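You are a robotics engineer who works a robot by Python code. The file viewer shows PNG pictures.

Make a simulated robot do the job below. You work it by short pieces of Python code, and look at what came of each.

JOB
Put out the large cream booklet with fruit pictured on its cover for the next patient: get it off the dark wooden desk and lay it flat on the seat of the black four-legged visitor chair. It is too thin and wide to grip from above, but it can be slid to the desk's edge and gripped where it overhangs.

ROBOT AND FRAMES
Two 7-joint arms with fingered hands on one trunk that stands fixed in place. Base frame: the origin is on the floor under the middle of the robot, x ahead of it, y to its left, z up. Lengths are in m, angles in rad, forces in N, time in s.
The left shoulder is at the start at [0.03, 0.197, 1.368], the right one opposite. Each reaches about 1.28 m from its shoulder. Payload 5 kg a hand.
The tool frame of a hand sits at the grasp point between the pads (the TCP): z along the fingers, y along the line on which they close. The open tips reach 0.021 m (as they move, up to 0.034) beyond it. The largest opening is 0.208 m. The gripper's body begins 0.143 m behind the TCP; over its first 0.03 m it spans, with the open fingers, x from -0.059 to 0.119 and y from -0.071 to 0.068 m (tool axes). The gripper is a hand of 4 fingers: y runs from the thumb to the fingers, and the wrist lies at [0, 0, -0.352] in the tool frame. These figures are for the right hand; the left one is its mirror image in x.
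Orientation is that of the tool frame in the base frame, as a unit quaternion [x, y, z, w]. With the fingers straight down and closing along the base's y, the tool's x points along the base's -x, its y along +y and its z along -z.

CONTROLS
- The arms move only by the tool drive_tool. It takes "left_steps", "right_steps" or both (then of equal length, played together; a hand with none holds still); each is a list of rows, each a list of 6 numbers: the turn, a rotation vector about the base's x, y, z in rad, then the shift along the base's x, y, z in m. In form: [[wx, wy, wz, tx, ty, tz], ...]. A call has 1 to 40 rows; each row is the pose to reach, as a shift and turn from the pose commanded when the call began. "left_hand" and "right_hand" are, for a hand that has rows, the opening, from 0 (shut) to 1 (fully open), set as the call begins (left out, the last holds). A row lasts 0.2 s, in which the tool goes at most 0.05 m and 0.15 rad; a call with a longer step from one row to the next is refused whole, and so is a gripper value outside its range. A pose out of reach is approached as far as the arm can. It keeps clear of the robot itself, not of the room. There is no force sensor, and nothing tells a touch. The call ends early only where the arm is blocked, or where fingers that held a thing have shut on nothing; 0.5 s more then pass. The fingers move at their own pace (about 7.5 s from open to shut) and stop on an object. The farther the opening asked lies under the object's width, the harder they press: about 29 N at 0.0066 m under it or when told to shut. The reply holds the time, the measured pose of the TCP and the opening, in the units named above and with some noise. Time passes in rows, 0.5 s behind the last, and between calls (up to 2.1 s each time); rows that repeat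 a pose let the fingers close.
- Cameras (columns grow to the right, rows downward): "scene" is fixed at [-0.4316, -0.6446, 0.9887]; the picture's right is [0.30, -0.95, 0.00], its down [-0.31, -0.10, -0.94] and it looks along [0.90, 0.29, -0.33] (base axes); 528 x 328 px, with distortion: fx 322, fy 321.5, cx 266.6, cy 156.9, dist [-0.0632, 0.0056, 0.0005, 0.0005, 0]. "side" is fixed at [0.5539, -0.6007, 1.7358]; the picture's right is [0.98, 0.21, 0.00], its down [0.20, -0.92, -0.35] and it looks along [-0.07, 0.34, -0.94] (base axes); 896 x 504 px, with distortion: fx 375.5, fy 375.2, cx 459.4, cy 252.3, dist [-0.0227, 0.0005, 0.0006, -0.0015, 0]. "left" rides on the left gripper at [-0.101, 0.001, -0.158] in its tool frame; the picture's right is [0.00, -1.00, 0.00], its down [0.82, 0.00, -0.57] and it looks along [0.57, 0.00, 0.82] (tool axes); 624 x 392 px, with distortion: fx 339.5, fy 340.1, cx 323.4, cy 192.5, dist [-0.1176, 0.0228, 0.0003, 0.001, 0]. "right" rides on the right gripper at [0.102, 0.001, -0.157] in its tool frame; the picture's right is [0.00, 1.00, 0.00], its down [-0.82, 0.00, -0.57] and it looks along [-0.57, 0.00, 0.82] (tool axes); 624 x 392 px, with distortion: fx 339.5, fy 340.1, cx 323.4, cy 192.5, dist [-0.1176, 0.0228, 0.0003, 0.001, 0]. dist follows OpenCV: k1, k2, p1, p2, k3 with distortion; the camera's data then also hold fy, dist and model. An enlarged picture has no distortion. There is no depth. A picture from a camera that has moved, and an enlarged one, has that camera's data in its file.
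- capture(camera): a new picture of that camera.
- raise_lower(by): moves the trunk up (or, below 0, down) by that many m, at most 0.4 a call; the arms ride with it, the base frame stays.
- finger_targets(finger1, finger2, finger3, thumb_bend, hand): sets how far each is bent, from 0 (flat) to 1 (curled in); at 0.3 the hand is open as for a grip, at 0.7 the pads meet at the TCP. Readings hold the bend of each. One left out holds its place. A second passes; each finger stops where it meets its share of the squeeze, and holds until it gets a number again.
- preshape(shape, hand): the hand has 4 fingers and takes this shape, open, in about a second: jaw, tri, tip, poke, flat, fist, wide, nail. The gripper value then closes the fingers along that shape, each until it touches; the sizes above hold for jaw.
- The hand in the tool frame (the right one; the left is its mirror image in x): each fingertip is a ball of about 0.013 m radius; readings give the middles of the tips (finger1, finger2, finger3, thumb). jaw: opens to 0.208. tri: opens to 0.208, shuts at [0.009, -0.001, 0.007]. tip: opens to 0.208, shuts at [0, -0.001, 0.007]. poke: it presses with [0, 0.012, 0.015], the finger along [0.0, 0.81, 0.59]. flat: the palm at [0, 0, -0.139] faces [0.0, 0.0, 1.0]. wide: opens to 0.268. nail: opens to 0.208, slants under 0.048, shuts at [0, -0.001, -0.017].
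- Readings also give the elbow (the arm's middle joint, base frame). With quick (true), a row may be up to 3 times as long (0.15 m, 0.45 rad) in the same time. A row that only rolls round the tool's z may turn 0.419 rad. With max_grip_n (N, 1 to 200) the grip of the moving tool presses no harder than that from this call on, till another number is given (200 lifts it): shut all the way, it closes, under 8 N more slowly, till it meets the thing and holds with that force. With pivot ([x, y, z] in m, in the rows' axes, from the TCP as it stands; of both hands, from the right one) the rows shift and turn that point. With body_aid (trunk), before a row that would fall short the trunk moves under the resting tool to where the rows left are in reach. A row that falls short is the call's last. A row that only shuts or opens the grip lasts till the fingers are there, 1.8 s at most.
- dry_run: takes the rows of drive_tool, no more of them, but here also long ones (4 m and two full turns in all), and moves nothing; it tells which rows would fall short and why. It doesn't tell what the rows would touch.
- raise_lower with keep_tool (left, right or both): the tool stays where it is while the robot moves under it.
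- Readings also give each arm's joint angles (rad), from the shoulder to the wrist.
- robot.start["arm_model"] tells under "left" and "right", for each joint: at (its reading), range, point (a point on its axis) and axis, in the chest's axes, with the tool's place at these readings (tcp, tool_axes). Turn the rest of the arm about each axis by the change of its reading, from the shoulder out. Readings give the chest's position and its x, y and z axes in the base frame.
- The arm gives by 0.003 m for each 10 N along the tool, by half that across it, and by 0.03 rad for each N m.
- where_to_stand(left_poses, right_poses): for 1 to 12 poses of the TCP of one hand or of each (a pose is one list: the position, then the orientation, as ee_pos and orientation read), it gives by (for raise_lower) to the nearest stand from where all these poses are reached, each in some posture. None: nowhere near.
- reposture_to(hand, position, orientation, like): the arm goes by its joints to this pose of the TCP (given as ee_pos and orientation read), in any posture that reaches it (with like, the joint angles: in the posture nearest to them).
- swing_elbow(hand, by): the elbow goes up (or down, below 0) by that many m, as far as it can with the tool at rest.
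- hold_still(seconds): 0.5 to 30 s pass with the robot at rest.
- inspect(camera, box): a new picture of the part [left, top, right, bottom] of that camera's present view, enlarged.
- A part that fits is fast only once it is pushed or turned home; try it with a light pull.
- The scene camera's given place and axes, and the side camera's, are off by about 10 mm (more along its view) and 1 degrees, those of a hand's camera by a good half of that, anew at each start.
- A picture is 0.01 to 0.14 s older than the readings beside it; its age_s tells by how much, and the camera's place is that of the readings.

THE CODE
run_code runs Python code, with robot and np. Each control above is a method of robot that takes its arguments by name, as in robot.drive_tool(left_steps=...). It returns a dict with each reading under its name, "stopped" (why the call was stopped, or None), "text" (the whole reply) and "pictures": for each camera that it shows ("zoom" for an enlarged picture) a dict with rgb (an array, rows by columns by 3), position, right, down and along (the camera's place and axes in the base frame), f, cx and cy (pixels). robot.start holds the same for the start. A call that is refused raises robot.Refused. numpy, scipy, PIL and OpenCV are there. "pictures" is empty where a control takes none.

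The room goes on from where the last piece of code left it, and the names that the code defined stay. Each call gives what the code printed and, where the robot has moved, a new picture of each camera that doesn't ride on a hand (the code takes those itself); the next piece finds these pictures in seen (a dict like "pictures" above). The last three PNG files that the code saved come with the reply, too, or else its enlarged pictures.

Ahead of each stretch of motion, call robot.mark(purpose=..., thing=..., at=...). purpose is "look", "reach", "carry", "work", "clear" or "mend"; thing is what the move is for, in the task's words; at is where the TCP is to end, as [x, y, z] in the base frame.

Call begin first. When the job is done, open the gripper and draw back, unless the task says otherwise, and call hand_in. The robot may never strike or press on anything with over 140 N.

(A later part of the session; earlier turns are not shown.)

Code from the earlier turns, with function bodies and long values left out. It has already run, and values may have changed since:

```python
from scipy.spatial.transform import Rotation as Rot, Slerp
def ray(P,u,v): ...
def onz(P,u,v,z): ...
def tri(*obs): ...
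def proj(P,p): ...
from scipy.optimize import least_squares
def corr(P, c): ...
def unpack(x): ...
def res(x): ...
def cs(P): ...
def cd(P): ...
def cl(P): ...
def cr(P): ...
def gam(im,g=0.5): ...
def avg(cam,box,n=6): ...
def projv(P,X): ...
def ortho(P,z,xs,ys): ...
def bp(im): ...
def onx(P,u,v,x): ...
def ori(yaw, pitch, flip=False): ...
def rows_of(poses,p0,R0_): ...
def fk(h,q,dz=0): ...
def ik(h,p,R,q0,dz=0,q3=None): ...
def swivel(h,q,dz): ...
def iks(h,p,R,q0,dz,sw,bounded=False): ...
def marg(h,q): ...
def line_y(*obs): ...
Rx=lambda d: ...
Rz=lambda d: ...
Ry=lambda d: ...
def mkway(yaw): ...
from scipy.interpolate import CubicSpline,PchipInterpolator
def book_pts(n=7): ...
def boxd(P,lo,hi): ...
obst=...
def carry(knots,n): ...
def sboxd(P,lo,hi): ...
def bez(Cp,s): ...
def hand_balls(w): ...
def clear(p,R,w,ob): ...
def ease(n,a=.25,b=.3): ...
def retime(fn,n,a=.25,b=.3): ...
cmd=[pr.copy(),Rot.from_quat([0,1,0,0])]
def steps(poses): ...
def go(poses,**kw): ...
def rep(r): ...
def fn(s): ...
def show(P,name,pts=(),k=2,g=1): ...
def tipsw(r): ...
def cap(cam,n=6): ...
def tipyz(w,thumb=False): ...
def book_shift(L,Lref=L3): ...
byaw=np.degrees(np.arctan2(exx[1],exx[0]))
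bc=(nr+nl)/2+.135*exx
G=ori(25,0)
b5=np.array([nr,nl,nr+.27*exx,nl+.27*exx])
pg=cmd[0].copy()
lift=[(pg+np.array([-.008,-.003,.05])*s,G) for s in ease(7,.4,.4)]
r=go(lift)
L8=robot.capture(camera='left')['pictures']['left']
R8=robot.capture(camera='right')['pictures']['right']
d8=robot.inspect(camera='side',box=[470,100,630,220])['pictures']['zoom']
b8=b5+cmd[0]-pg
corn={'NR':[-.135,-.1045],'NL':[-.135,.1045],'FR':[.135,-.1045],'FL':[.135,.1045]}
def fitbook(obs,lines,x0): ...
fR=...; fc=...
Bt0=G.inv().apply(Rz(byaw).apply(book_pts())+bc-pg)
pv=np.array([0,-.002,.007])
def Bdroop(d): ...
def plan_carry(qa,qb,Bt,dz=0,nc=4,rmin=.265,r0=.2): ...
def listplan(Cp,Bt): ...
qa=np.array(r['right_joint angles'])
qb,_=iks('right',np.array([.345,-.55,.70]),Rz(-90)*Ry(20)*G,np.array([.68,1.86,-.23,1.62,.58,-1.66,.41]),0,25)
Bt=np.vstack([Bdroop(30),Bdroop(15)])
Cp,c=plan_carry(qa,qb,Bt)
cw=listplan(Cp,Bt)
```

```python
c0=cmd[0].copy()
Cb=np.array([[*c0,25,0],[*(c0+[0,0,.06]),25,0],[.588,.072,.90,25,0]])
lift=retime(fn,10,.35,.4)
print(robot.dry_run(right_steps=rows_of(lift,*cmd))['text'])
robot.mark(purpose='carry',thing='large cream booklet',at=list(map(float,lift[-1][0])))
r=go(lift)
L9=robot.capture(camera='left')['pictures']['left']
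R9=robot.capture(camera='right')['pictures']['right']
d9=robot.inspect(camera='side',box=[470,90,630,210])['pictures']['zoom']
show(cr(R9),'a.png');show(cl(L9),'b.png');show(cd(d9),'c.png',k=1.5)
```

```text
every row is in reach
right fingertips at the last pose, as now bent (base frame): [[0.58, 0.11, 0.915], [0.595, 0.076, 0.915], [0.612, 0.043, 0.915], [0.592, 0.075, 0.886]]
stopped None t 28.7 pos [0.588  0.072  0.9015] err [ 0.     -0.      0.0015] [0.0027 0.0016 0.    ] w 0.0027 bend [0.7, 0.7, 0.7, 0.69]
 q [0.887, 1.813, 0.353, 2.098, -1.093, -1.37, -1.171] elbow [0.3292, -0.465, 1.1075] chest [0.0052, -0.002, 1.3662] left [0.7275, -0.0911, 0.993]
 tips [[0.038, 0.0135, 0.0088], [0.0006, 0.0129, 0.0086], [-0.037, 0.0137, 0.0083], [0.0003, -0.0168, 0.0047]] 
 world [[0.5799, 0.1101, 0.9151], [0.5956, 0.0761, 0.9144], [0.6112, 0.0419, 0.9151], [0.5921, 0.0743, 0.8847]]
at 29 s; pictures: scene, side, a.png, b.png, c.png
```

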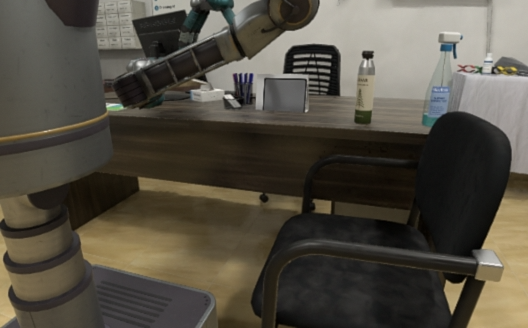

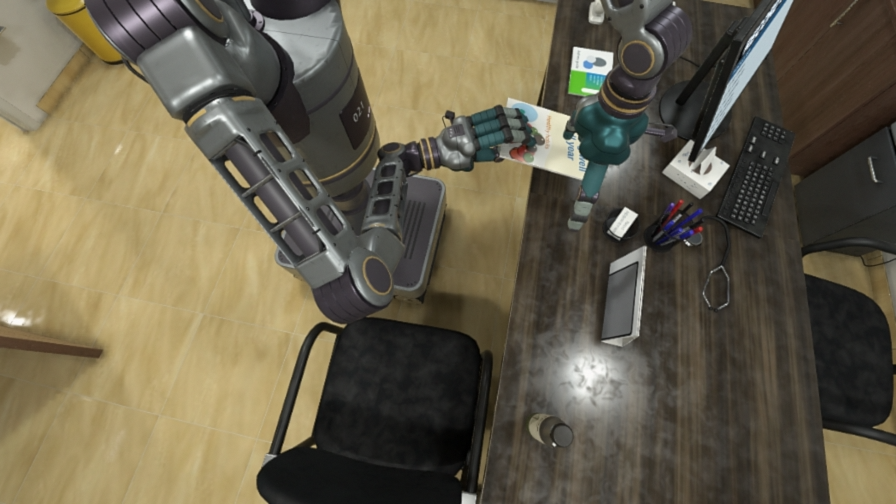

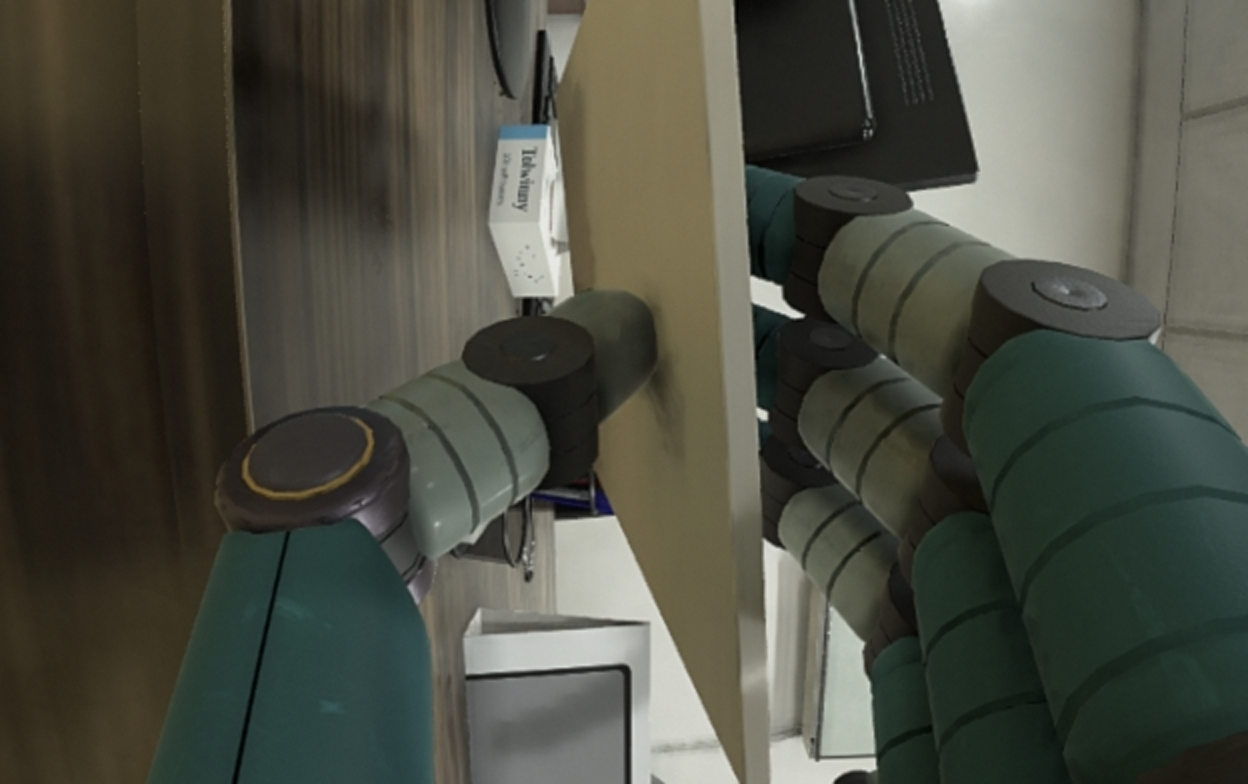

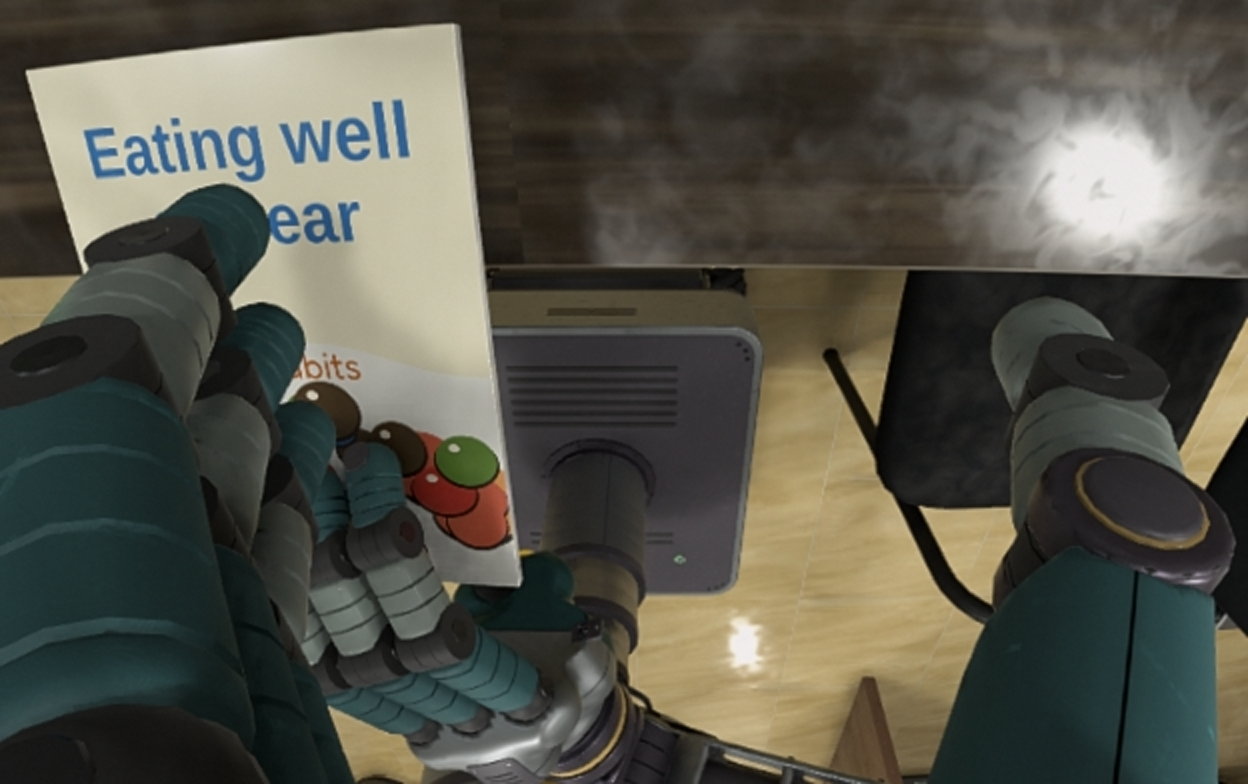

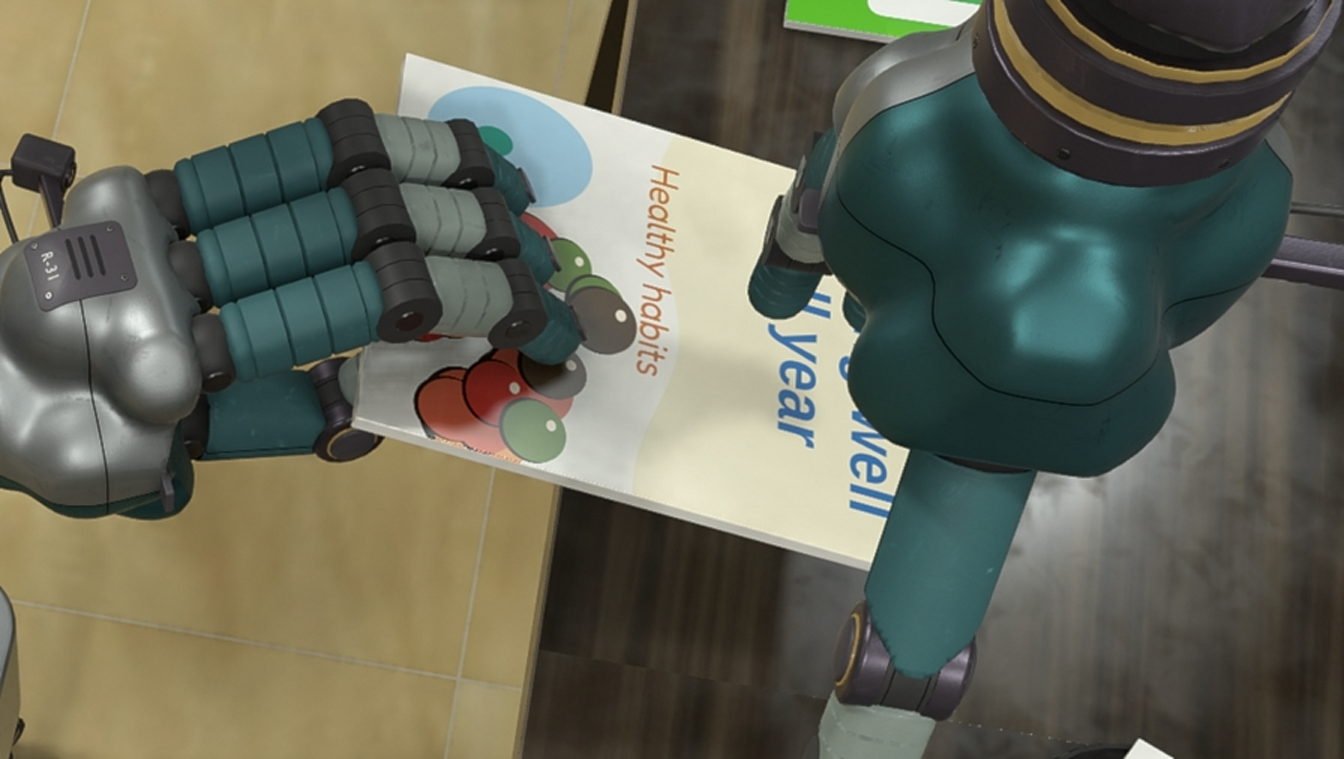

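```python
fc,fR=fitbook([(cl(L9),'FL',1,(26/2,71/2)),(cl(L9),'FR',1,(454/2,23/2)),(cl(L9),'NR',1,(518/2,586/2)),(cd(d9),'NL',1,(406/1.5,54/1.5)),(cd(d9),'NR',1,(353/1.5,418/1.5)),(cr(R9),'FL',-1,(556/2,95/2))],
 [(cd(d9),'NR','FR',1,(868/1.5,563/1.5)),(cr(R9),'NR','NL',1,(733/2,2)),(cr(R9),'NR','NL',1,(770/2,390))],np.r_[bc+[0,0,.13],0,.2,0])
print('droop',np.degrees(G.inv().apply((fR*Rz(byaw).inv()).as_rotvec())),'centre in tool',G.inv().apply(fc-cmd[0]))
Rbt=G.inv()*fR;cbt=G.inv().apply(fc-cmd[0])
# thumb joints in the tool frame
def tool_onx(P,r,u,v,x):
    o,d=ray(P,u,v);Ri=Rot.from_quat(r['right_orientation']).inv();o=Ri.apply(o-np.array(r['right_ee_pos']));d=Ri.apply(d);return o+d*(x-o[0])/d[0]
for nm,a,b in(('shut',(527,345),(308,458)),('35mm',(463,346),(240,468)),('142',(285,354),(106,508))):
    print(nm,tool_onx(cr(R9),r,a[0]/2,a[1]/2,.017),tool_onx(cr(R9),r,b[0]/2,b[1]/2,.021))
def place_pose(tilt,far):
    Rb=Rz(-90)*Ry(tilt);R=Rb*Rbt.inv();c=np.array(far)-Rb.apply([.135,0,-.003]);return c-R.apply(cbt),R
far=np.array([.358,-.775,.466])
pe,Re=place_pose(37,far+[0,0,.025]);print(pe,(Re*ori(0,0).inv()).as_euler('ZYX',degrees=True))
Bt=np.vstack([Rbt.apply(book_pts())+cbt,Bdroop(18)])
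ee=(Re*ori(0,0).inv()).as_euler('ZYX',degrees=True)
def fn6(s):
    v=bez(Cb,np.array([s]))[0];return v[:3],Rot.from_euler('ZYX',v[3:],degrees=True)*ori(0,0)
Cb=np.array([[*cmd[0],25,0,0],[.52,-.13,.895,22,3,0],[.40,-.36,.85,0,20,2],[.345,-.58,.76,ee[0]+4,ee[1]+4,ee[2]-2],[*pe,*ee]])
car=retime(fn6,34,.22,.35);print(steps(car))
q=np.array(r['right_joint angles'])
for p,R in car[1::2]:
    B_=p+R.apply(Bt);ds={k:sboxd(B_,*v).min() for k,v in obst.items()};ks=sorted(ds,key=ds.get)[:2]
    q,e=iks('right',p,R,q+.003,0,55)
    print(p.round(3),(R*ori(0,0).inv()).as_euler('ZYX',degrees=True).round(0),fk('right',q)[2][5].round(2),q.round(2),round(e,3),[(k,round(float(ds[k]),3)) for k in ks],clear(p,R,.003,obst)[:1])
print(robot.dry_run(right_steps=rows_of(car,*cmd))['text'])
```

```text
fit res mm [ 0.5  0.4 -0.7 -0.   0.6  0.7 -0.5 -1.8  1.2 -0.  -0.1  1.7 -0.8 -0.7 -1.6] centre [0.664  0.0853 0.8862] ypr [ 1.6052 12.3579 -4.6477]
{'NR': [0.5362, -0.0227, 0.9204], 'NL': [0.5268, 0.1854, 0.9039], 'FR': [0.7999, -0.0153, 0.8627], 'FL': [0.7904, 0.1928, 0.8461]}
droop [13.1742  0.4686  0.6514] centre in tool [-0.0201 -0.0138  0.0744]
shut [ 0.017  -0.0318 -0.0211] [ 0.021  -0.0648 -0.0679]
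35mm [ 0.017  -0.0471 -0.0217] [ 0.021  -0.0767 -0.0711]
142 [ 0.017  -0.09   -0.0256] [ 0.021  -0.0965 -0.0824]
[ 0.3471 -0.6049  0.6183] [-66.001   20.9463  13.9517]
(np.float64(0.03879795213944418), 0.09278882623638304)
[0.584 0.061 0.9  ] [25.  0.  0.] [ 0.26 -0.09  0.9 ] [ 0.67  1.74  0.23  2.1  -0.99 -1.58 -1.03] 0.0 [('card', 0.058), ('desk', 0.075)] [('lefthand', 0.063)]
[0.573 0.03  0.898] [24.  1.  0.] [ 0.25 -0.11  0.9 ] [ 0.72  1.71  0.2   2.13 -1.02 -1.59 -1.02] 0.0 [('card', 0.07), ('desk', 0.071)] [('lefthand', 0.072)]
[ 0.554 -0.02   0.895] [22.  2.  0.] [ 0.23 -0.15  0.91] [ 0.79  1.66  0.14  2.18 -1.06 -1.61 -1.01] 0.0 [('desk', 0.061), ('lefthand', 0.088)] [('lefthand', 0.09)]
[ 0.527 -0.088  0.887] [18.  5.  1.] [ 0.19 -0.2   0.92] [ 0.88  1.61  0.07  2.24 -1.09 -1.65 -0.99] 0.0 [('desk', 0.044), ('panel', 0.076)] [('lefthand', 0.118)]
[ 0.5   -0.157  0.876] [12.  8.  1.] [ 0.16 -0.23  0.92] [ 0.96  1.57 -0.    2.28 -1.09 -1.7  -0.96] 0.0 [('desk', 0.023), ('panel', 0.053)] [('lefthand', 0.151)]
[ 0.473 -0.221  0.863] [ 5. 10.  2.] [ 0.13 -0.25  0.93] [ 1.02  1.55 -0.05  2.3  -1.07 -1.77 -0.91] 0.0 [('desk', -0.001), ('panel', 0.03)] [('desk', 0.175)]
[ 0.449 -0.282  0.848] [-3. 13.  3.] [ 0.11 -0.27  0.93] [ 1.07  1.54 -0.09  2.31 -1.   -1.85 -0.83] 0.0 [('desk', -0.005), ('panel', 0.02)] [('desk', 0.19)]
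[ 0.427 -0.339  0.83 ] [-11.  16.   4.] [ 0.09 -0.27  0.92] [ 1.09  1.54 -0.11  2.3  -0.9  -1.93 -0.73] 0.0 [('desk', 0.0), ('panel', 0.036)] [('desk', 0.202)]
[ 0.408 -0.393  0.81 ] [-21.  18.   6.] [ 0.09 -0.27  0.92] [ 1.1   1.55 -0.12  2.28 -0.75 -2.   -0.59] 0.0 [('armF', 0.012), ('desk', 0.038)] [('armN', 0.177)]
[ 0.39  -0.443  0.786] [-30.  19.   7.] [ 0.1  -0.28  0.9 ] [ 1.09  1.56 -0.1   2.25 -0.57 -2.05 -0.43] 0.0 [('armF', 0.012), ('desk', 0.081)] [('armN', 0.15)]
[ 0.374 -0.491  0.759] [-40.  21.   9.] [ 0.12 -0.28  0.88] [ 1.07  1.57 -0.08  2.19 -0.36 -2.05 -0.24] 0.0 [('armF', 0.044), ('desk', 0.122)] [('armN', 0.124)]
[ 0.362 -0.532  0.729] [-49.  22.  10.] [ 0.15 -0.28  0.86] [ 1.06  1.59 -0.05  2.11 -0.16 -2.02 -0.08] 0.0 [('armF', 0.076), ('back', 0.097)] [('armN', 0.105)]
[ 0.354 -0.564  0.699] [-56.  22.  12.] [ 0.17 -0.29  0.83] [ 1.04  1.61 -0.03  2.02 -0.01 -1.97  0.04] 0.0 [('back', 0.075), ('seat', 0.084)] [('armN', 0.094)]
[ 0.349 -0.585  0.67 ] [-62.  22.  13.] [ 0.19 -0.3   0.8 ] [ 1.03  1.64 -0.02  1.92  0.09 -1.92  0.11] 0.0 [('seat', 0.055), ('back', 0.061)] [('armN', 0.089)]
[ 0.347 -0.598  0.644] [-65.  22.  13.] [ 0.21 -0.3   0.77] [ 1.03  1.68 -0.01  1.83  0.14 -1.88  0.15] 0.0 [('seat', 0.031), ('back', 0.053)] [('armN', 0.088)]
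[ 0.347 -0.604  0.625] [-66.  21.  14.] [ 0.21 -0.3   0.75] [ 1.03  1.72 -0.01  1.76  0.16 -1.86  0.16] 0.0 [('seat', 0.014), ('back', 0.049)] [('armN', 0.086)]
[ 0.347 -0.605  0.618] [-66.  21.  14.] [ 0.21 -0.3   0.74] [ 1.03  1.73 -0.01  1.74  0.16 -1.85  0.17] 0.0 [('seat', 0.008), ('back', 0.049)] [('armN', 0.087)]
every row is in reach
right fingertips at the last pose, as now bent (base frame): [[0.383, -0.606, 0.637], [0.349, -0.616, 0.629], [0.315, -0.628, 0.621], [0.35, -0.602, 0.604]]
at 29 s; pictures: scene, side
```

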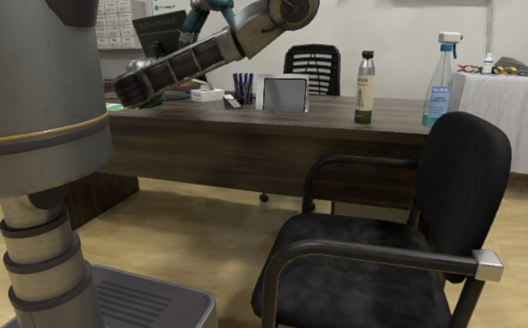

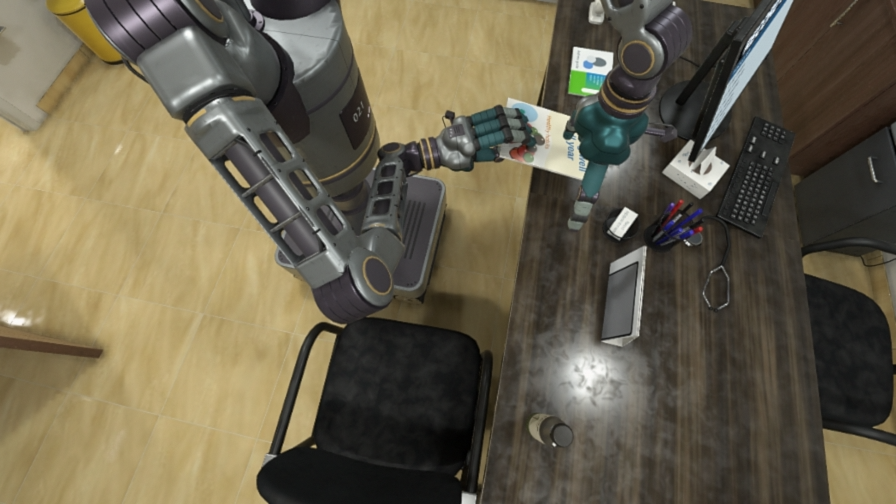

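```python
Cb=np.array([[*cmd[0],25,0,0],[.475,-.16,.92,22,0,0],[.30,-.39,.85,0,27,0],[.345,-.58,.76,ee[0]+4,ee[1]+7,ee[2]-3],[*pe,*ee]])
car=retime(fn6,36,.22,.35);print(steps(car))
q=np.array(r['right_joint angles'])
for p,R in car[1::2]:
    B_=p+R.apply(Bt);ds={k:sboxd(B_,*v).min() for k,v in obst.items()};ks=sorted(ds,key=ds.get)[:2]
    q,e=iks('right',p,R,q+.003,0,62)
    print(p.round(3),(R*ori(0,0).inv()).as_euler('ZYX',degrees=True).round(0),fk('right',q)[2][5].round(2),fk('right',q)[2][3].round(2),q.round(2),[(k,round(float(ds[k]),3)) for k in ks],clear(p,R,.003,obst)[:1])
print(robot.dry_run(right_steps=rows_of(car,*cmd))['text'])
```

```text
(np.float64(0.03814160593922804), 0.09341501283553151)
[0.583 0.063 0.901] [25.  0.  0.] [ 0.26 -0.09  0.9 ] [ 0.37 -0.45  1.14] [ 0.77  1.76  0.28  2.1  -1.04 -1.49 -1.09] [('card', 0.059), ('lefthand', 0.075)] [('lefthand', 0.063)]
[0.57  0.035 0.902] [24.  0.  0.] [ 0.25 -0.11  0.9 ] [ 0.36 -0.47  1.14] [ 0.82  1.74  0.25  2.13 -1.08 -1.5  -1.09] [('card', 0.074), ('lefthand', 0.074)] [('lefthand', 0.072)]
[ 0.546 -0.01   0.903] [23.  1.  0.] [ 0.22 -0.15  0.91] [ 0.33 -0.5   1.15] [ 0.89  1.69  0.19  2.19 -1.13 -1.52 -1.08] [('desk', 0.074), ('lefthand', 0.082)] [('lefthand', 0.092)]
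[ 0.513 -0.071  0.9  ] [20.  3.  0.] [ 0.18 -0.19  0.92] [ 0.3  -0.54  1.17] [ 0.98  1.63  0.11  2.25 -1.19 -1.55 -1.07] [('desk', 0.064), ('panel', 0.094)] [('lefthand', 0.124)]
[ 0.478 -0.137  0.893] [16.  6.  0.] [ 0.14 -0.23  0.93] [ 0.26 -0.58  1.18] [ 1.08  1.57  0.03  2.31 -1.23 -1.58 -1.05] [('desk', 0.045), ('panel', 0.075)] [('lefthand', 0.161)]
[ 0.445 -0.2    0.882] [10.  9.  1.] [ 0.1  -0.26  0.94] [ 0.22 -0.61  1.19] [ 1.17  1.53 -0.03  2.34 -1.23 -1.62 -1.02] [('desk', 0.022), ('panel', 0.058)] [('lefthand', 0.198)]
[ 0.417 -0.26   0.868] [ 3. 13.  2.] [ 0.07 -0.28  0.95] [ 0.18 -0.62  1.2 ] [ 1.24  1.5  -0.08  2.36 -1.21 -1.68 -0.97] [('desk', 0.017), ('panel', 0.06)] [('desk', 0.228)]
[ 0.393 -0.317  0.851] [-5. 16.  3.] [ 0.06 -0.29  0.95] [ 0.16 -0.63  1.21] [ 1.28  1.49 -0.11  2.36 -1.14 -1.75 -0.9 ] [('desk', 0.033), ('panel', 0.073)] [('armN', 0.209)]
[ 0.374 -0.37   0.831] [-14.  19.   4.] [ 0.05 -0.29  0.94] [ 0.16 -0.63  1.21] [ 1.3   1.48 -0.11  2.35 -1.02 -1.82 -0.8 ] [('armF', 0.059), ('desk', 0.06)] [('armN', 0.18)]
[ 0.36  -0.42   0.809] [-23.  21.   5.] [ 0.06 -0.29  0.94] [ 0.16 -0.63  1.2 ] [ 1.29  1.49 -0.1   2.33 -0.86 -1.89 -0.67] [('armF', 0.038), ('desk', 0.093)] [('armN', 0.154)]
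[ 0.35  -0.467  0.783] [-32.  23.   7.] [ 0.08 -0.29  0.92] [ 0.17 -0.62  1.2 ] [ 1.26  1.51 -0.08  2.29 -0.67 -1.95 -0.51] [('armF', 0.062), ('desk', 0.129)] [('armN', 0.128)]
[ 0.344 -0.511  0.754] [-42.  24.   8.] [ 0.11 -0.29  0.9 ] [ 0.19 -0.61  1.19] [ 1.22  1.53 -0.04  2.22 -0.44 -1.97 -0.33] [('armF', 0.085), ('back', 0.115)] [('armN', 0.105)]
[ 0.343 -0.545  0.724] [-51.  24.  10.] [ 0.14 -0.3   0.87] [ 0.21 -0.6   1.18] [ 1.18  1.56  0.    2.13 -0.25 -1.96 -0.18] [('back', 0.088), ('seat', 0.1)] [('armN', 0.09)]
[ 0.343 -0.571  0.694] [-58.  24.  11.] [ 0.17 -0.3   0.84] [ 0.22 -0.59  1.17] [ 1.15  1.59  0.03  2.03 -0.1  -1.93 -0.07] [('back', 0.071), ('seat', 0.073)] [('armN', 0.085)]
[ 0.345 -0.589  0.666] [-62.  23.  13.] [ 0.19 -0.3   0.8 ] [ 0.23 -0.57  1.15] [ 1.13  1.64  0.05  1.92 -0.01 -1.9   0.  ] [('seat', 0.048), ('back', 0.06)] [('armN', 0.086)]
[ 0.346 -0.599  0.641] [-65.  22.  13.] [ 0.21 -0.3   0.77] [ 0.24 -0.56  1.13] [ 1.12  1.68  0.06  1.83  0.04 -1.88  0.04] [('seat', 0.027), ('back', 0.053)] [('armN', 0.087)]
[ 0.347 -0.604  0.624] [-66.  21.  14.] [ 0.21 -0.3   0.75] [ 0.24 -0.55  1.12] [ 1.12  1.72  0.06  1.76  0.06 -1.87  0.06] [('seat', 0.013), ('back', 0.049)] [('armN', 0.086)]
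[ 0.347 -0.605  0.618] [-66.  21.  14.] [ 0.21 -0.3   0.74] [ 0.24 -0.55  1.11] [ 1.12  1.73  0.06  1.74  0.06 -1.86  0.07] [('seat', 0.008), ('back', 0.049)] [('armN', 0.087)]
every row is in reach
right fingertips at the last pose, as now bent (base frame): [[0.383, -0.606, 0.637], [0.349, -0.616, 0.629], [0.315, -0.628, 0.621], [0.35, -0.602, 0.604]]
at 29 s; pictures: scene, side
```

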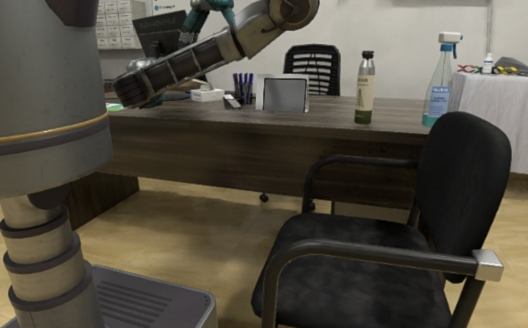

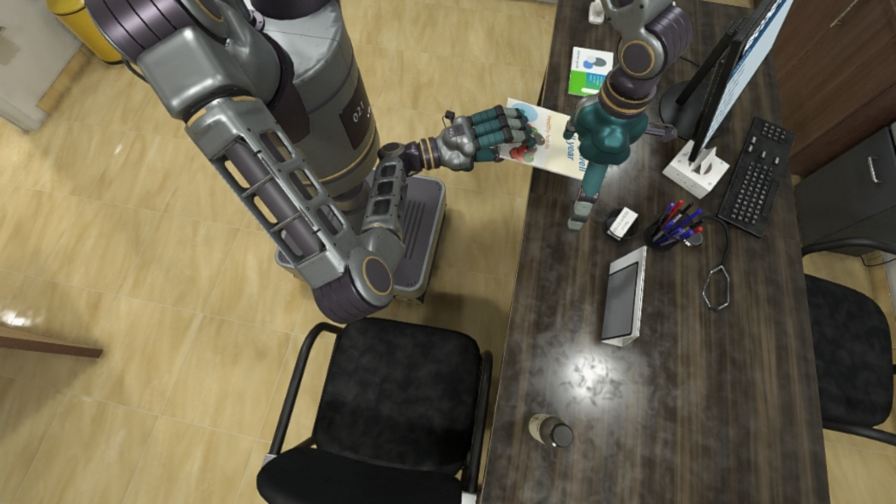

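```python
Cb=np.array([[*cmd[0],25,0,0],[.44,-.19,.93,23,-5,0],[.28,-.39,.85,0,27,0],[.36,-.58,.76,ee[0]+4,ee[1]+7,ee[2]-3],[*pe,*ee]])
car=retime(fn6,38,.24,.35);print(steps(car))
mins={k:round(float(min(sboxd(p+R.apply(Bt),*v).min() for p,R in car)),3) for k,v in obst.items()};print(mins)
print('wrist radius',min(np.hypot(*(p-R.apply([0,0,.352]))[:2]) for p,R in car))
dr=robot.dry_run(right_steps=rows_of(car,*cmd))['text'];print(dr)
if dr.startswith('every row') and min(v for k,v in mins.items() if k!='seat')>.033:
    robot.mark(purpose='carry',thing='large cream booklet',at=list(map(float,pe)))
    r=go(car)
    Ra=robot.capture(camera='right')['pictures']['right']
    da=robot.inspect(camera='side',box=[310,320,490,470])['pictures']['zoom']
    sa=robot.inspect(camera='scene',box=[270,160,450,300])['pictures']['zoom']
    bp_=cmd[0]+cmd[1].apply(Rbt.apply([[*v,.003] for v in corn.values()])+cbt)
    show(cr(Ra),'a.png',bp_,g=.7);show(cs(sa),'b.png',bp_,g=.7);show(cd(da),'c.png',bp_,k=1.5,g=.7)
```

```text
(np.float64(0.037599063017078965), 0.09226516948231615)
{'desk': 0.027, 'panel': 0.074, 'card': 0.056, 'cal': 0.153, 'bottle': 0.214, 'armF': 0.04, 'armN': 0.126, 'back': 0.049, 'seat': 0.008, 'lefthand': 0.073}
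wrist radius 0.26364160619785865
every row is in reach
right fingertips at the last pose, as now bent (base frame): [[0.383, -0.606, 0.637], [0.349, -0.616, 0.629], [0.315, -0.628, 0.621], [0.35, -0.602, 0.604]]
at 29 s; pictures: scene, side
```

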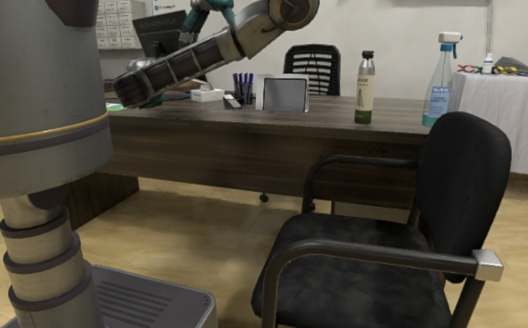

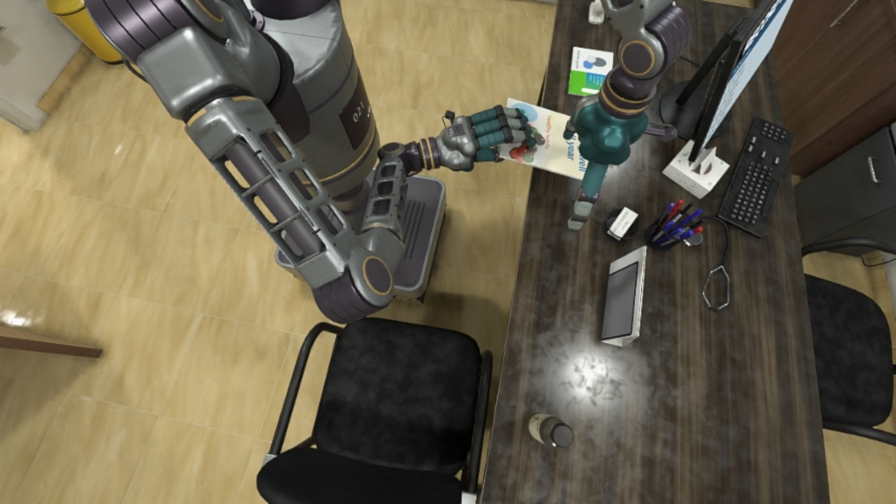

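```python
Cb=np.array([[*cmd[0],25,0,0],[.445,-.19,.945,23,-5,0],[.275,-.39,.875,0,26,0],[.36,-.58,.76,ee[0]+4,ee[1]+7,ee[2]-3],[*pe,*ee]])
car=retime(fn6,38,.24,.35);print(steps(car))
mins={k:round(float(min(sboxd(p+R.apply(Bt),*v).min() for p,R in car)),3) for k,v in obst.items()};print(mins)
dr=robot.dry_run(right_steps=rows_of(car,*cmd))['text'];print(dr)
if dr.startswith('every row') and min(v for k,v in mins.items() if k!='seat')>.033:
    robot.mark(purpose='carry',thing='large cream booklet',at=list(map(float,pe)))
    r=go(car)
    Ra=robot.capture(camera='right')['pictures']['right']
    da=robot.inspect(camera='side',box=[310,320,490,470])['pictures']['zoom']
    sa=robot.inspect(camera='scene',box=[270,160,450,300])['pictures']['zoom']
    bp_=cmd[0]+cmd[1].apply(Rbt.apply([[*v,.003] for v in corn.values()])+cbt)
    show(cr(Ra),'a.png',bp_,g=.7);show(cs(sa),'b.png',bp_,g=.7);show(cd(da),'c.png',bp_,k=1.5,g=.7)
```

```text
(np.float64(0.03779345457270894), 0.0916600271101703)
{'desk': 0.036, 'panel': 0.084, 'card': 0.056, 'cal': 0.152, 'bottle': 0.21, 'armF': 0.044, 'armN': 0.126, 'back': 0.049, 'seat': 0.008, 'lefthand': 0.071}
every row is in reach
right fingertips at the last pose, as now bent (base frame): [[0.383, -0.606, 0.637], [0.349, -0.616, 0.629], [0.315, -0.628, 0.621], [0.35, -0.602, 0.604]]
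stopped None t 36.9 pos [ 0.3468 -0.6037  0.6189] err [-0.0003  0.0012  0.0006] [0.0027 0.002  0.0013] w 0.0019 bend [0.7, 0.7, 0.7, 0.69]
 q [1.679, 1.871, 0.456, 1.761, -0.559, -1.717, -0.534] elbow [0.0004, -0.5548, 1.0467] chest [0.0023, -0.0034, 1.3651] left [0.7274, -0.0912, 0.9931]
 tips [[0.0368, 0.0122, 0.0091], [-0.0002, 0.0132, 0.0092], [-0.037, 0.0137, 0.0083], [0.0003, -0.0168, 0.0047]] 
 world [[0.3832, -0.6049, 0.6349], [0.3491, -0.6171, 0.6275], [0.3148, -0.6282, 0.62], [0.3502, -0.6006, 0.6021]]
at 37 s; pictures: scene, side, a.png, b.png, c.png
```

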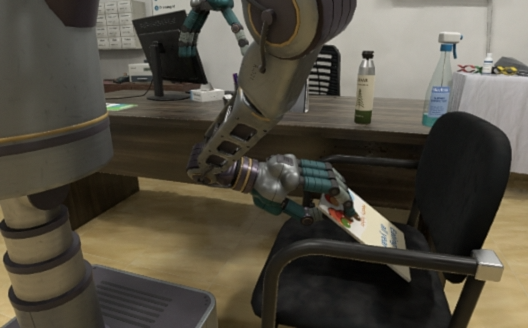

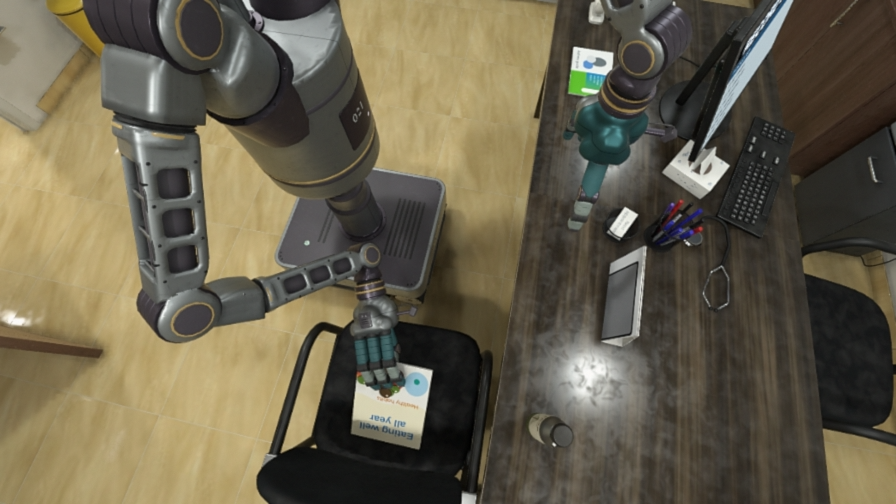

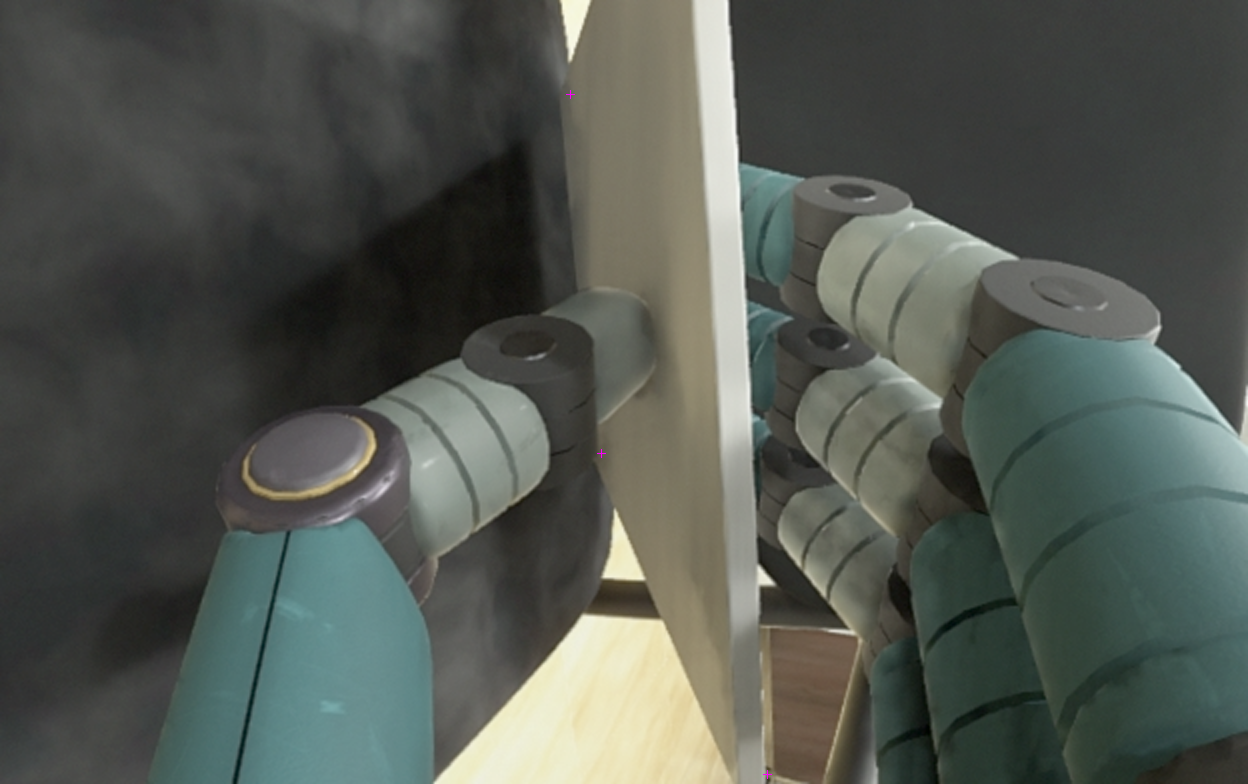

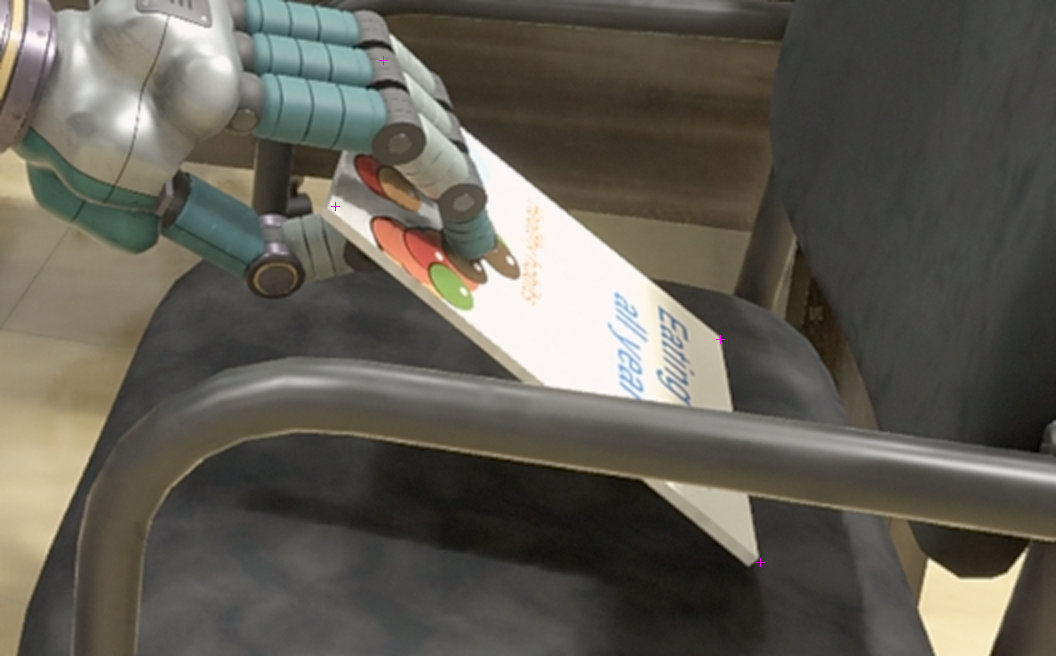

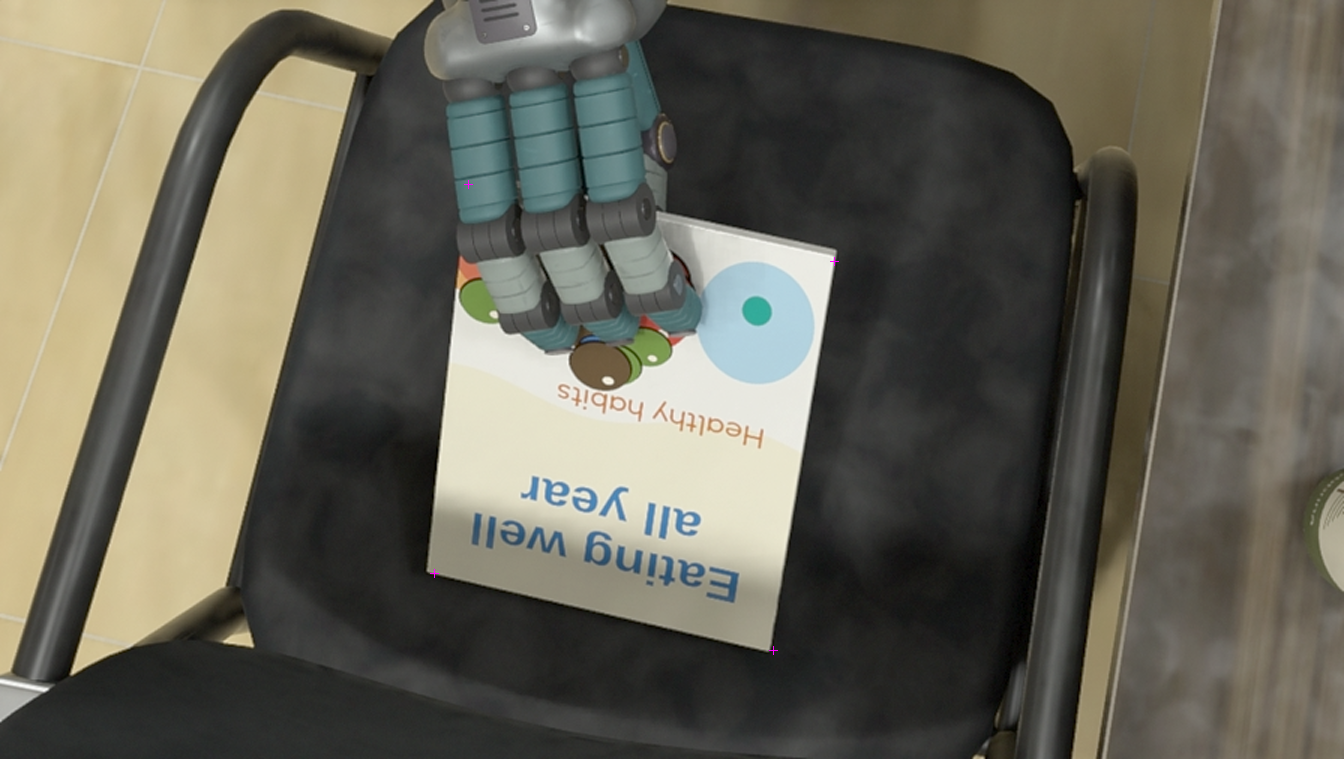

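```python
def place_pose2(tilt,droop,far):
    D=Rx(droop-13.2);Rb=Rz(-90)*Ry(tilt);R=Rb*(D*Rbt).inv();c=np.array(far)-Rb.apply([.135,0,-.003]);return c-R.apply(D.apply(cbt-pv)+pv),R
far2=far+[0,-.004,0]
def fdown(s):
    a=min(1,s/.55);b=max(0,(s-.55)/.45)
    return place_pose2(37-5*b,13.2-6*b,far+(far2-far)*a+[0,0,.025*(1-a)])
down=retime(fdown,8,.3,.4)
pd,Rd=down[-1];ed=(Rd*ori(0,0).inv()).as_euler('ZYX',degrees=True)
t0=pd+Rd.apply([0,-.0168,.005]);print(pd,ed,t0)
def thumb_at(u,tilt):
    a=np.radians(tilt);return np.array([t0[0],far2[1]+u*np.cos(a)+.014*np.sin(a),far2[2]+u*np.sin(a)-.014*np.cos(a)])
u0=(t0-far2)[1:]@[np.cos(np.radians(32)),np.sin(np.radians(32))];print(u0,thumb_at(u0,32))
wo=.06
K=np.array([[0,u0,32,*ed],[2,u0,30.8,*ed],[9,.247,24,-70,36,7],[15,.258,12.5,-74,51,1],[19,.262,8.4,-75,55,0]])
sp=PchipInterpolator(K[:,0],K[:,1:]);lay=[]
for i in range(1,20):
    v=sp(i);w_=min(wo,.003+.0277*.2*i);R=Rot.from_euler('ZYX',v[2:],degrees=True)*ori(0,0)
    tt=thumb_at(v[0],v[1]);p=tt-R.apply([0,*tipyz(w_,True)]);lay.append((p,R))
    a=np.radians(v[1]);n=np.array([0,-np.sin(a),np.cos(a)])
    fg=min((p+R.apply([x,*tipyz(w_)])-far2)@n-.019 for x in(-.037,0,.037))
    print(p.round(3),tt.round(3),'finger gap',round(fg,3),clear(p,R,w_,obst)[:2])
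print(steps(down+lay))
pl_,Rl=lay[-1]
print(robot.dry_run(right_steps=rows_of(down+lay+[(pl_+[0,.05,0],Rl),(pl_+[0,.09,.05],Rl),(pl_+[0,.10,.20],Rl)],*cmd))['text'])
```

```text
[ 0.3472 -0.5989  0.5786] [-65.3519  22.234   12.2736] [ 0.3497 -0.5959  0.5615]
0.20583955610107277 [ 0.3497 -0.597   0.5632]
[ 0.347 -0.599  0.581] [ 0.35  -0.596  0.561] finger gap 0.003 [('seat', 0.065), ('armN', 0.081)]
[ 0.347 -0.599  0.582] [ 0.35  -0.595  0.559] finger gap 0.009 [('seat', 0.064), ('armN', 0.081)]
[ 0.347 -0.598  0.583] [ 0.35  -0.592  0.558] finger gap 0.015 [('seat', 0.063), ('armN', 0.082)]
[ 0.347 -0.594  0.585] [ 0.35  -0.586  0.558] finger gap 0.02 [('seat', 0.066), ('armN', 0.086)]
[ 0.348 -0.588  0.588] [ 0.35  -0.579  0.558] finger gap 0.026 [('seat', 0.069), ('armN', 0.092)]
[ 0.348 -0.582  0.59 ] [ 0.35  -0.57   0.559] finger gap 0.031 [('seat', 0.074), ('armN', 0.1)]
[ 0.349 -0.576  0.592] [ 0.35  -0.561  0.558] finger gap 0.036 [('seat', 0.077), ('armN', 0.106)]
[ 0.35  -0.571  0.592] [ 0.35  -0.554  0.557] finger gap 0.04 [('seat', 0.076), ('armN', 0.112)]
[ 0.352 -0.568  0.59 ] [ 0.35  -0.548  0.554] finger gap 0.044 [('seat', 0.073), ('armN', 0.117)]
[ 0.353 -0.566  0.586] [ 0.35  -0.543  0.548] finger gap 0.048 [('seat', 0.067), ('armN', 0.121)]
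[ 0.354 -0.563  0.578] [ 0.35  -0.538  0.541] finger gap 0.046 [('seat', 0.06), ('armN', 0.126)]
[ 0.355 -0.56   0.569] [ 0.35  -0.534  0.532] finger gap 0.043 [('seat', 0.051), ('armN', 0.129)]
[ 0.356 -0.558  0.558] [ 0.35  -0.53   0.523] finger gap 0.039 [('seat', 0.042), ('armN', 0.132)]
[ 0.357 -0.556  0.549] [ 0.35  -0.527  0.515] finger gap 0.035 [('seat', 0.034), ('armN', 0.135)]
[ 0.358 -0.554  0.541] [ 0.35  -0.524  0.508] finger gap 0.032 [('seat', 0.027), ('armN', 0.136)]
[ 0.358 -0.553  0.535] [ 0.35  -0.522  0.503] finger gap 0.029 [('seat', 0.022), ('armN', 0.137)]
[ 0.358 -0.552  0.53 ] [ 0.35  -0.52   0.498] finger gap 0.027 [('seat', 0.017), ('armN', 0.139)]
[ 0.358 -0.551  0.525] [ 0.35  -0.519  0.494] finger gap 0.025 [('seat', 0.013), ('armN', 0.139)]
[ 0.358 -0.55   0.521] [ 0.35  -0.518  0.49 ] finger gap 0.024 [('seat', 0.009), ('armF', 0.139)]
(np.float64(0.010600600151229786), 0.05260592331164006)
every row is in reach
right fingertips at the last pose, as now bent (base frame): [[0.398, -0.454, 0.723], [0.362, -0.464, 0.724], [0.326, -0.474, 0.724], [0.355, -0.439, 0.71]]
at 37 s; pictures: scene, side
```

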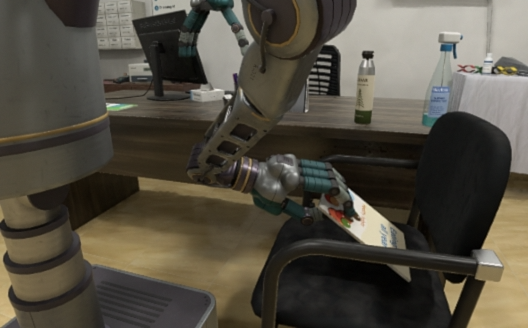

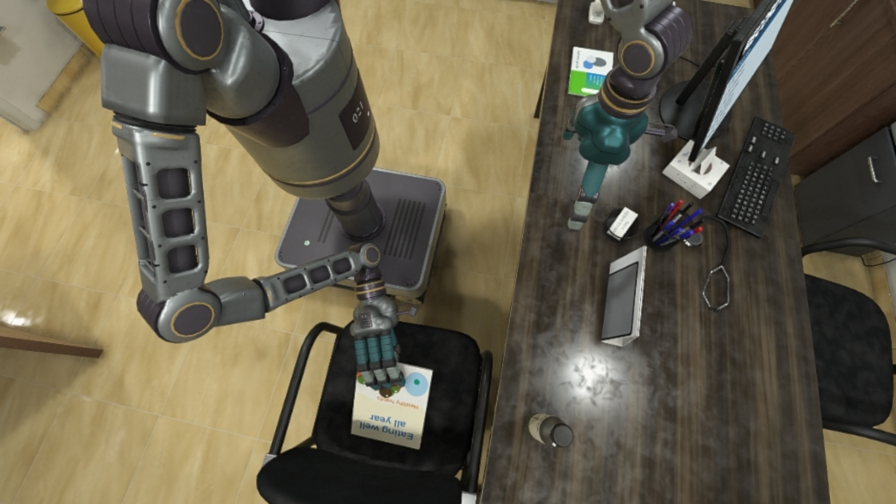

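```python
robot.mark(purpose='carry',thing='large cream booklet',at=list(map(float,pd)))
r=go(down)
def look(pts=()):
    global Ra,da,sa
    Ra=robot.capture(camera='right')['pictures']['right']
    da=robot.inspect(camera='side',box=[310,320,490,470])['pictures']['zoom']
    sa=robot.inspect(camera='scene',box=[270,170,450,310])['pictures']['zoom']
    show(cr(Ra),'a.png',pts,g=.7);show(cs(sa),'b.png',pts,g=.7);show(cd(da),'c.png',pts,k=1.5,g=.7)
def expect(tilt):
    Rb=Rz(-90)*Ry(tilt);return far2+Rb.apply([[v[0]-.135,v[1],.006] for v in corn.values()])
look(expect(32))
```

```text
stopped None t 38.7 pos [ 0.3474 -0.5981  0.5794] err [0.0002 0.0008 0.0008] [-0.0017 -0.0004 -0.0061] w 0.0019 bend [0.7, 0.7, 0.7, 0.69]
 q [1.662, 1.918, 0.442, 1.663, -0.557, -1.67, -0.524] elbow [0.0095, -0.5356, 1.0296] chest [0.0025, -0.0033, 1.3654] left [0.7274, -0.0912, 0.9931]
 tips [[0.037, 0.0114, 0.0078], [0.0, 0.0119, 0.008], [-0.0367, 0.0113, 0.0081], [0.0001, -0.017, 0.0053]] 
 world [[0.3841, -0.5973, 0.5941], [0.3499, -0.6099, 0.5872], [0.3161, -0.6218, 0.5794], [0.3502, -0.5954, 0.562]]
at 39 s; pictures: scene, side, a.png, b.png, c.png
```

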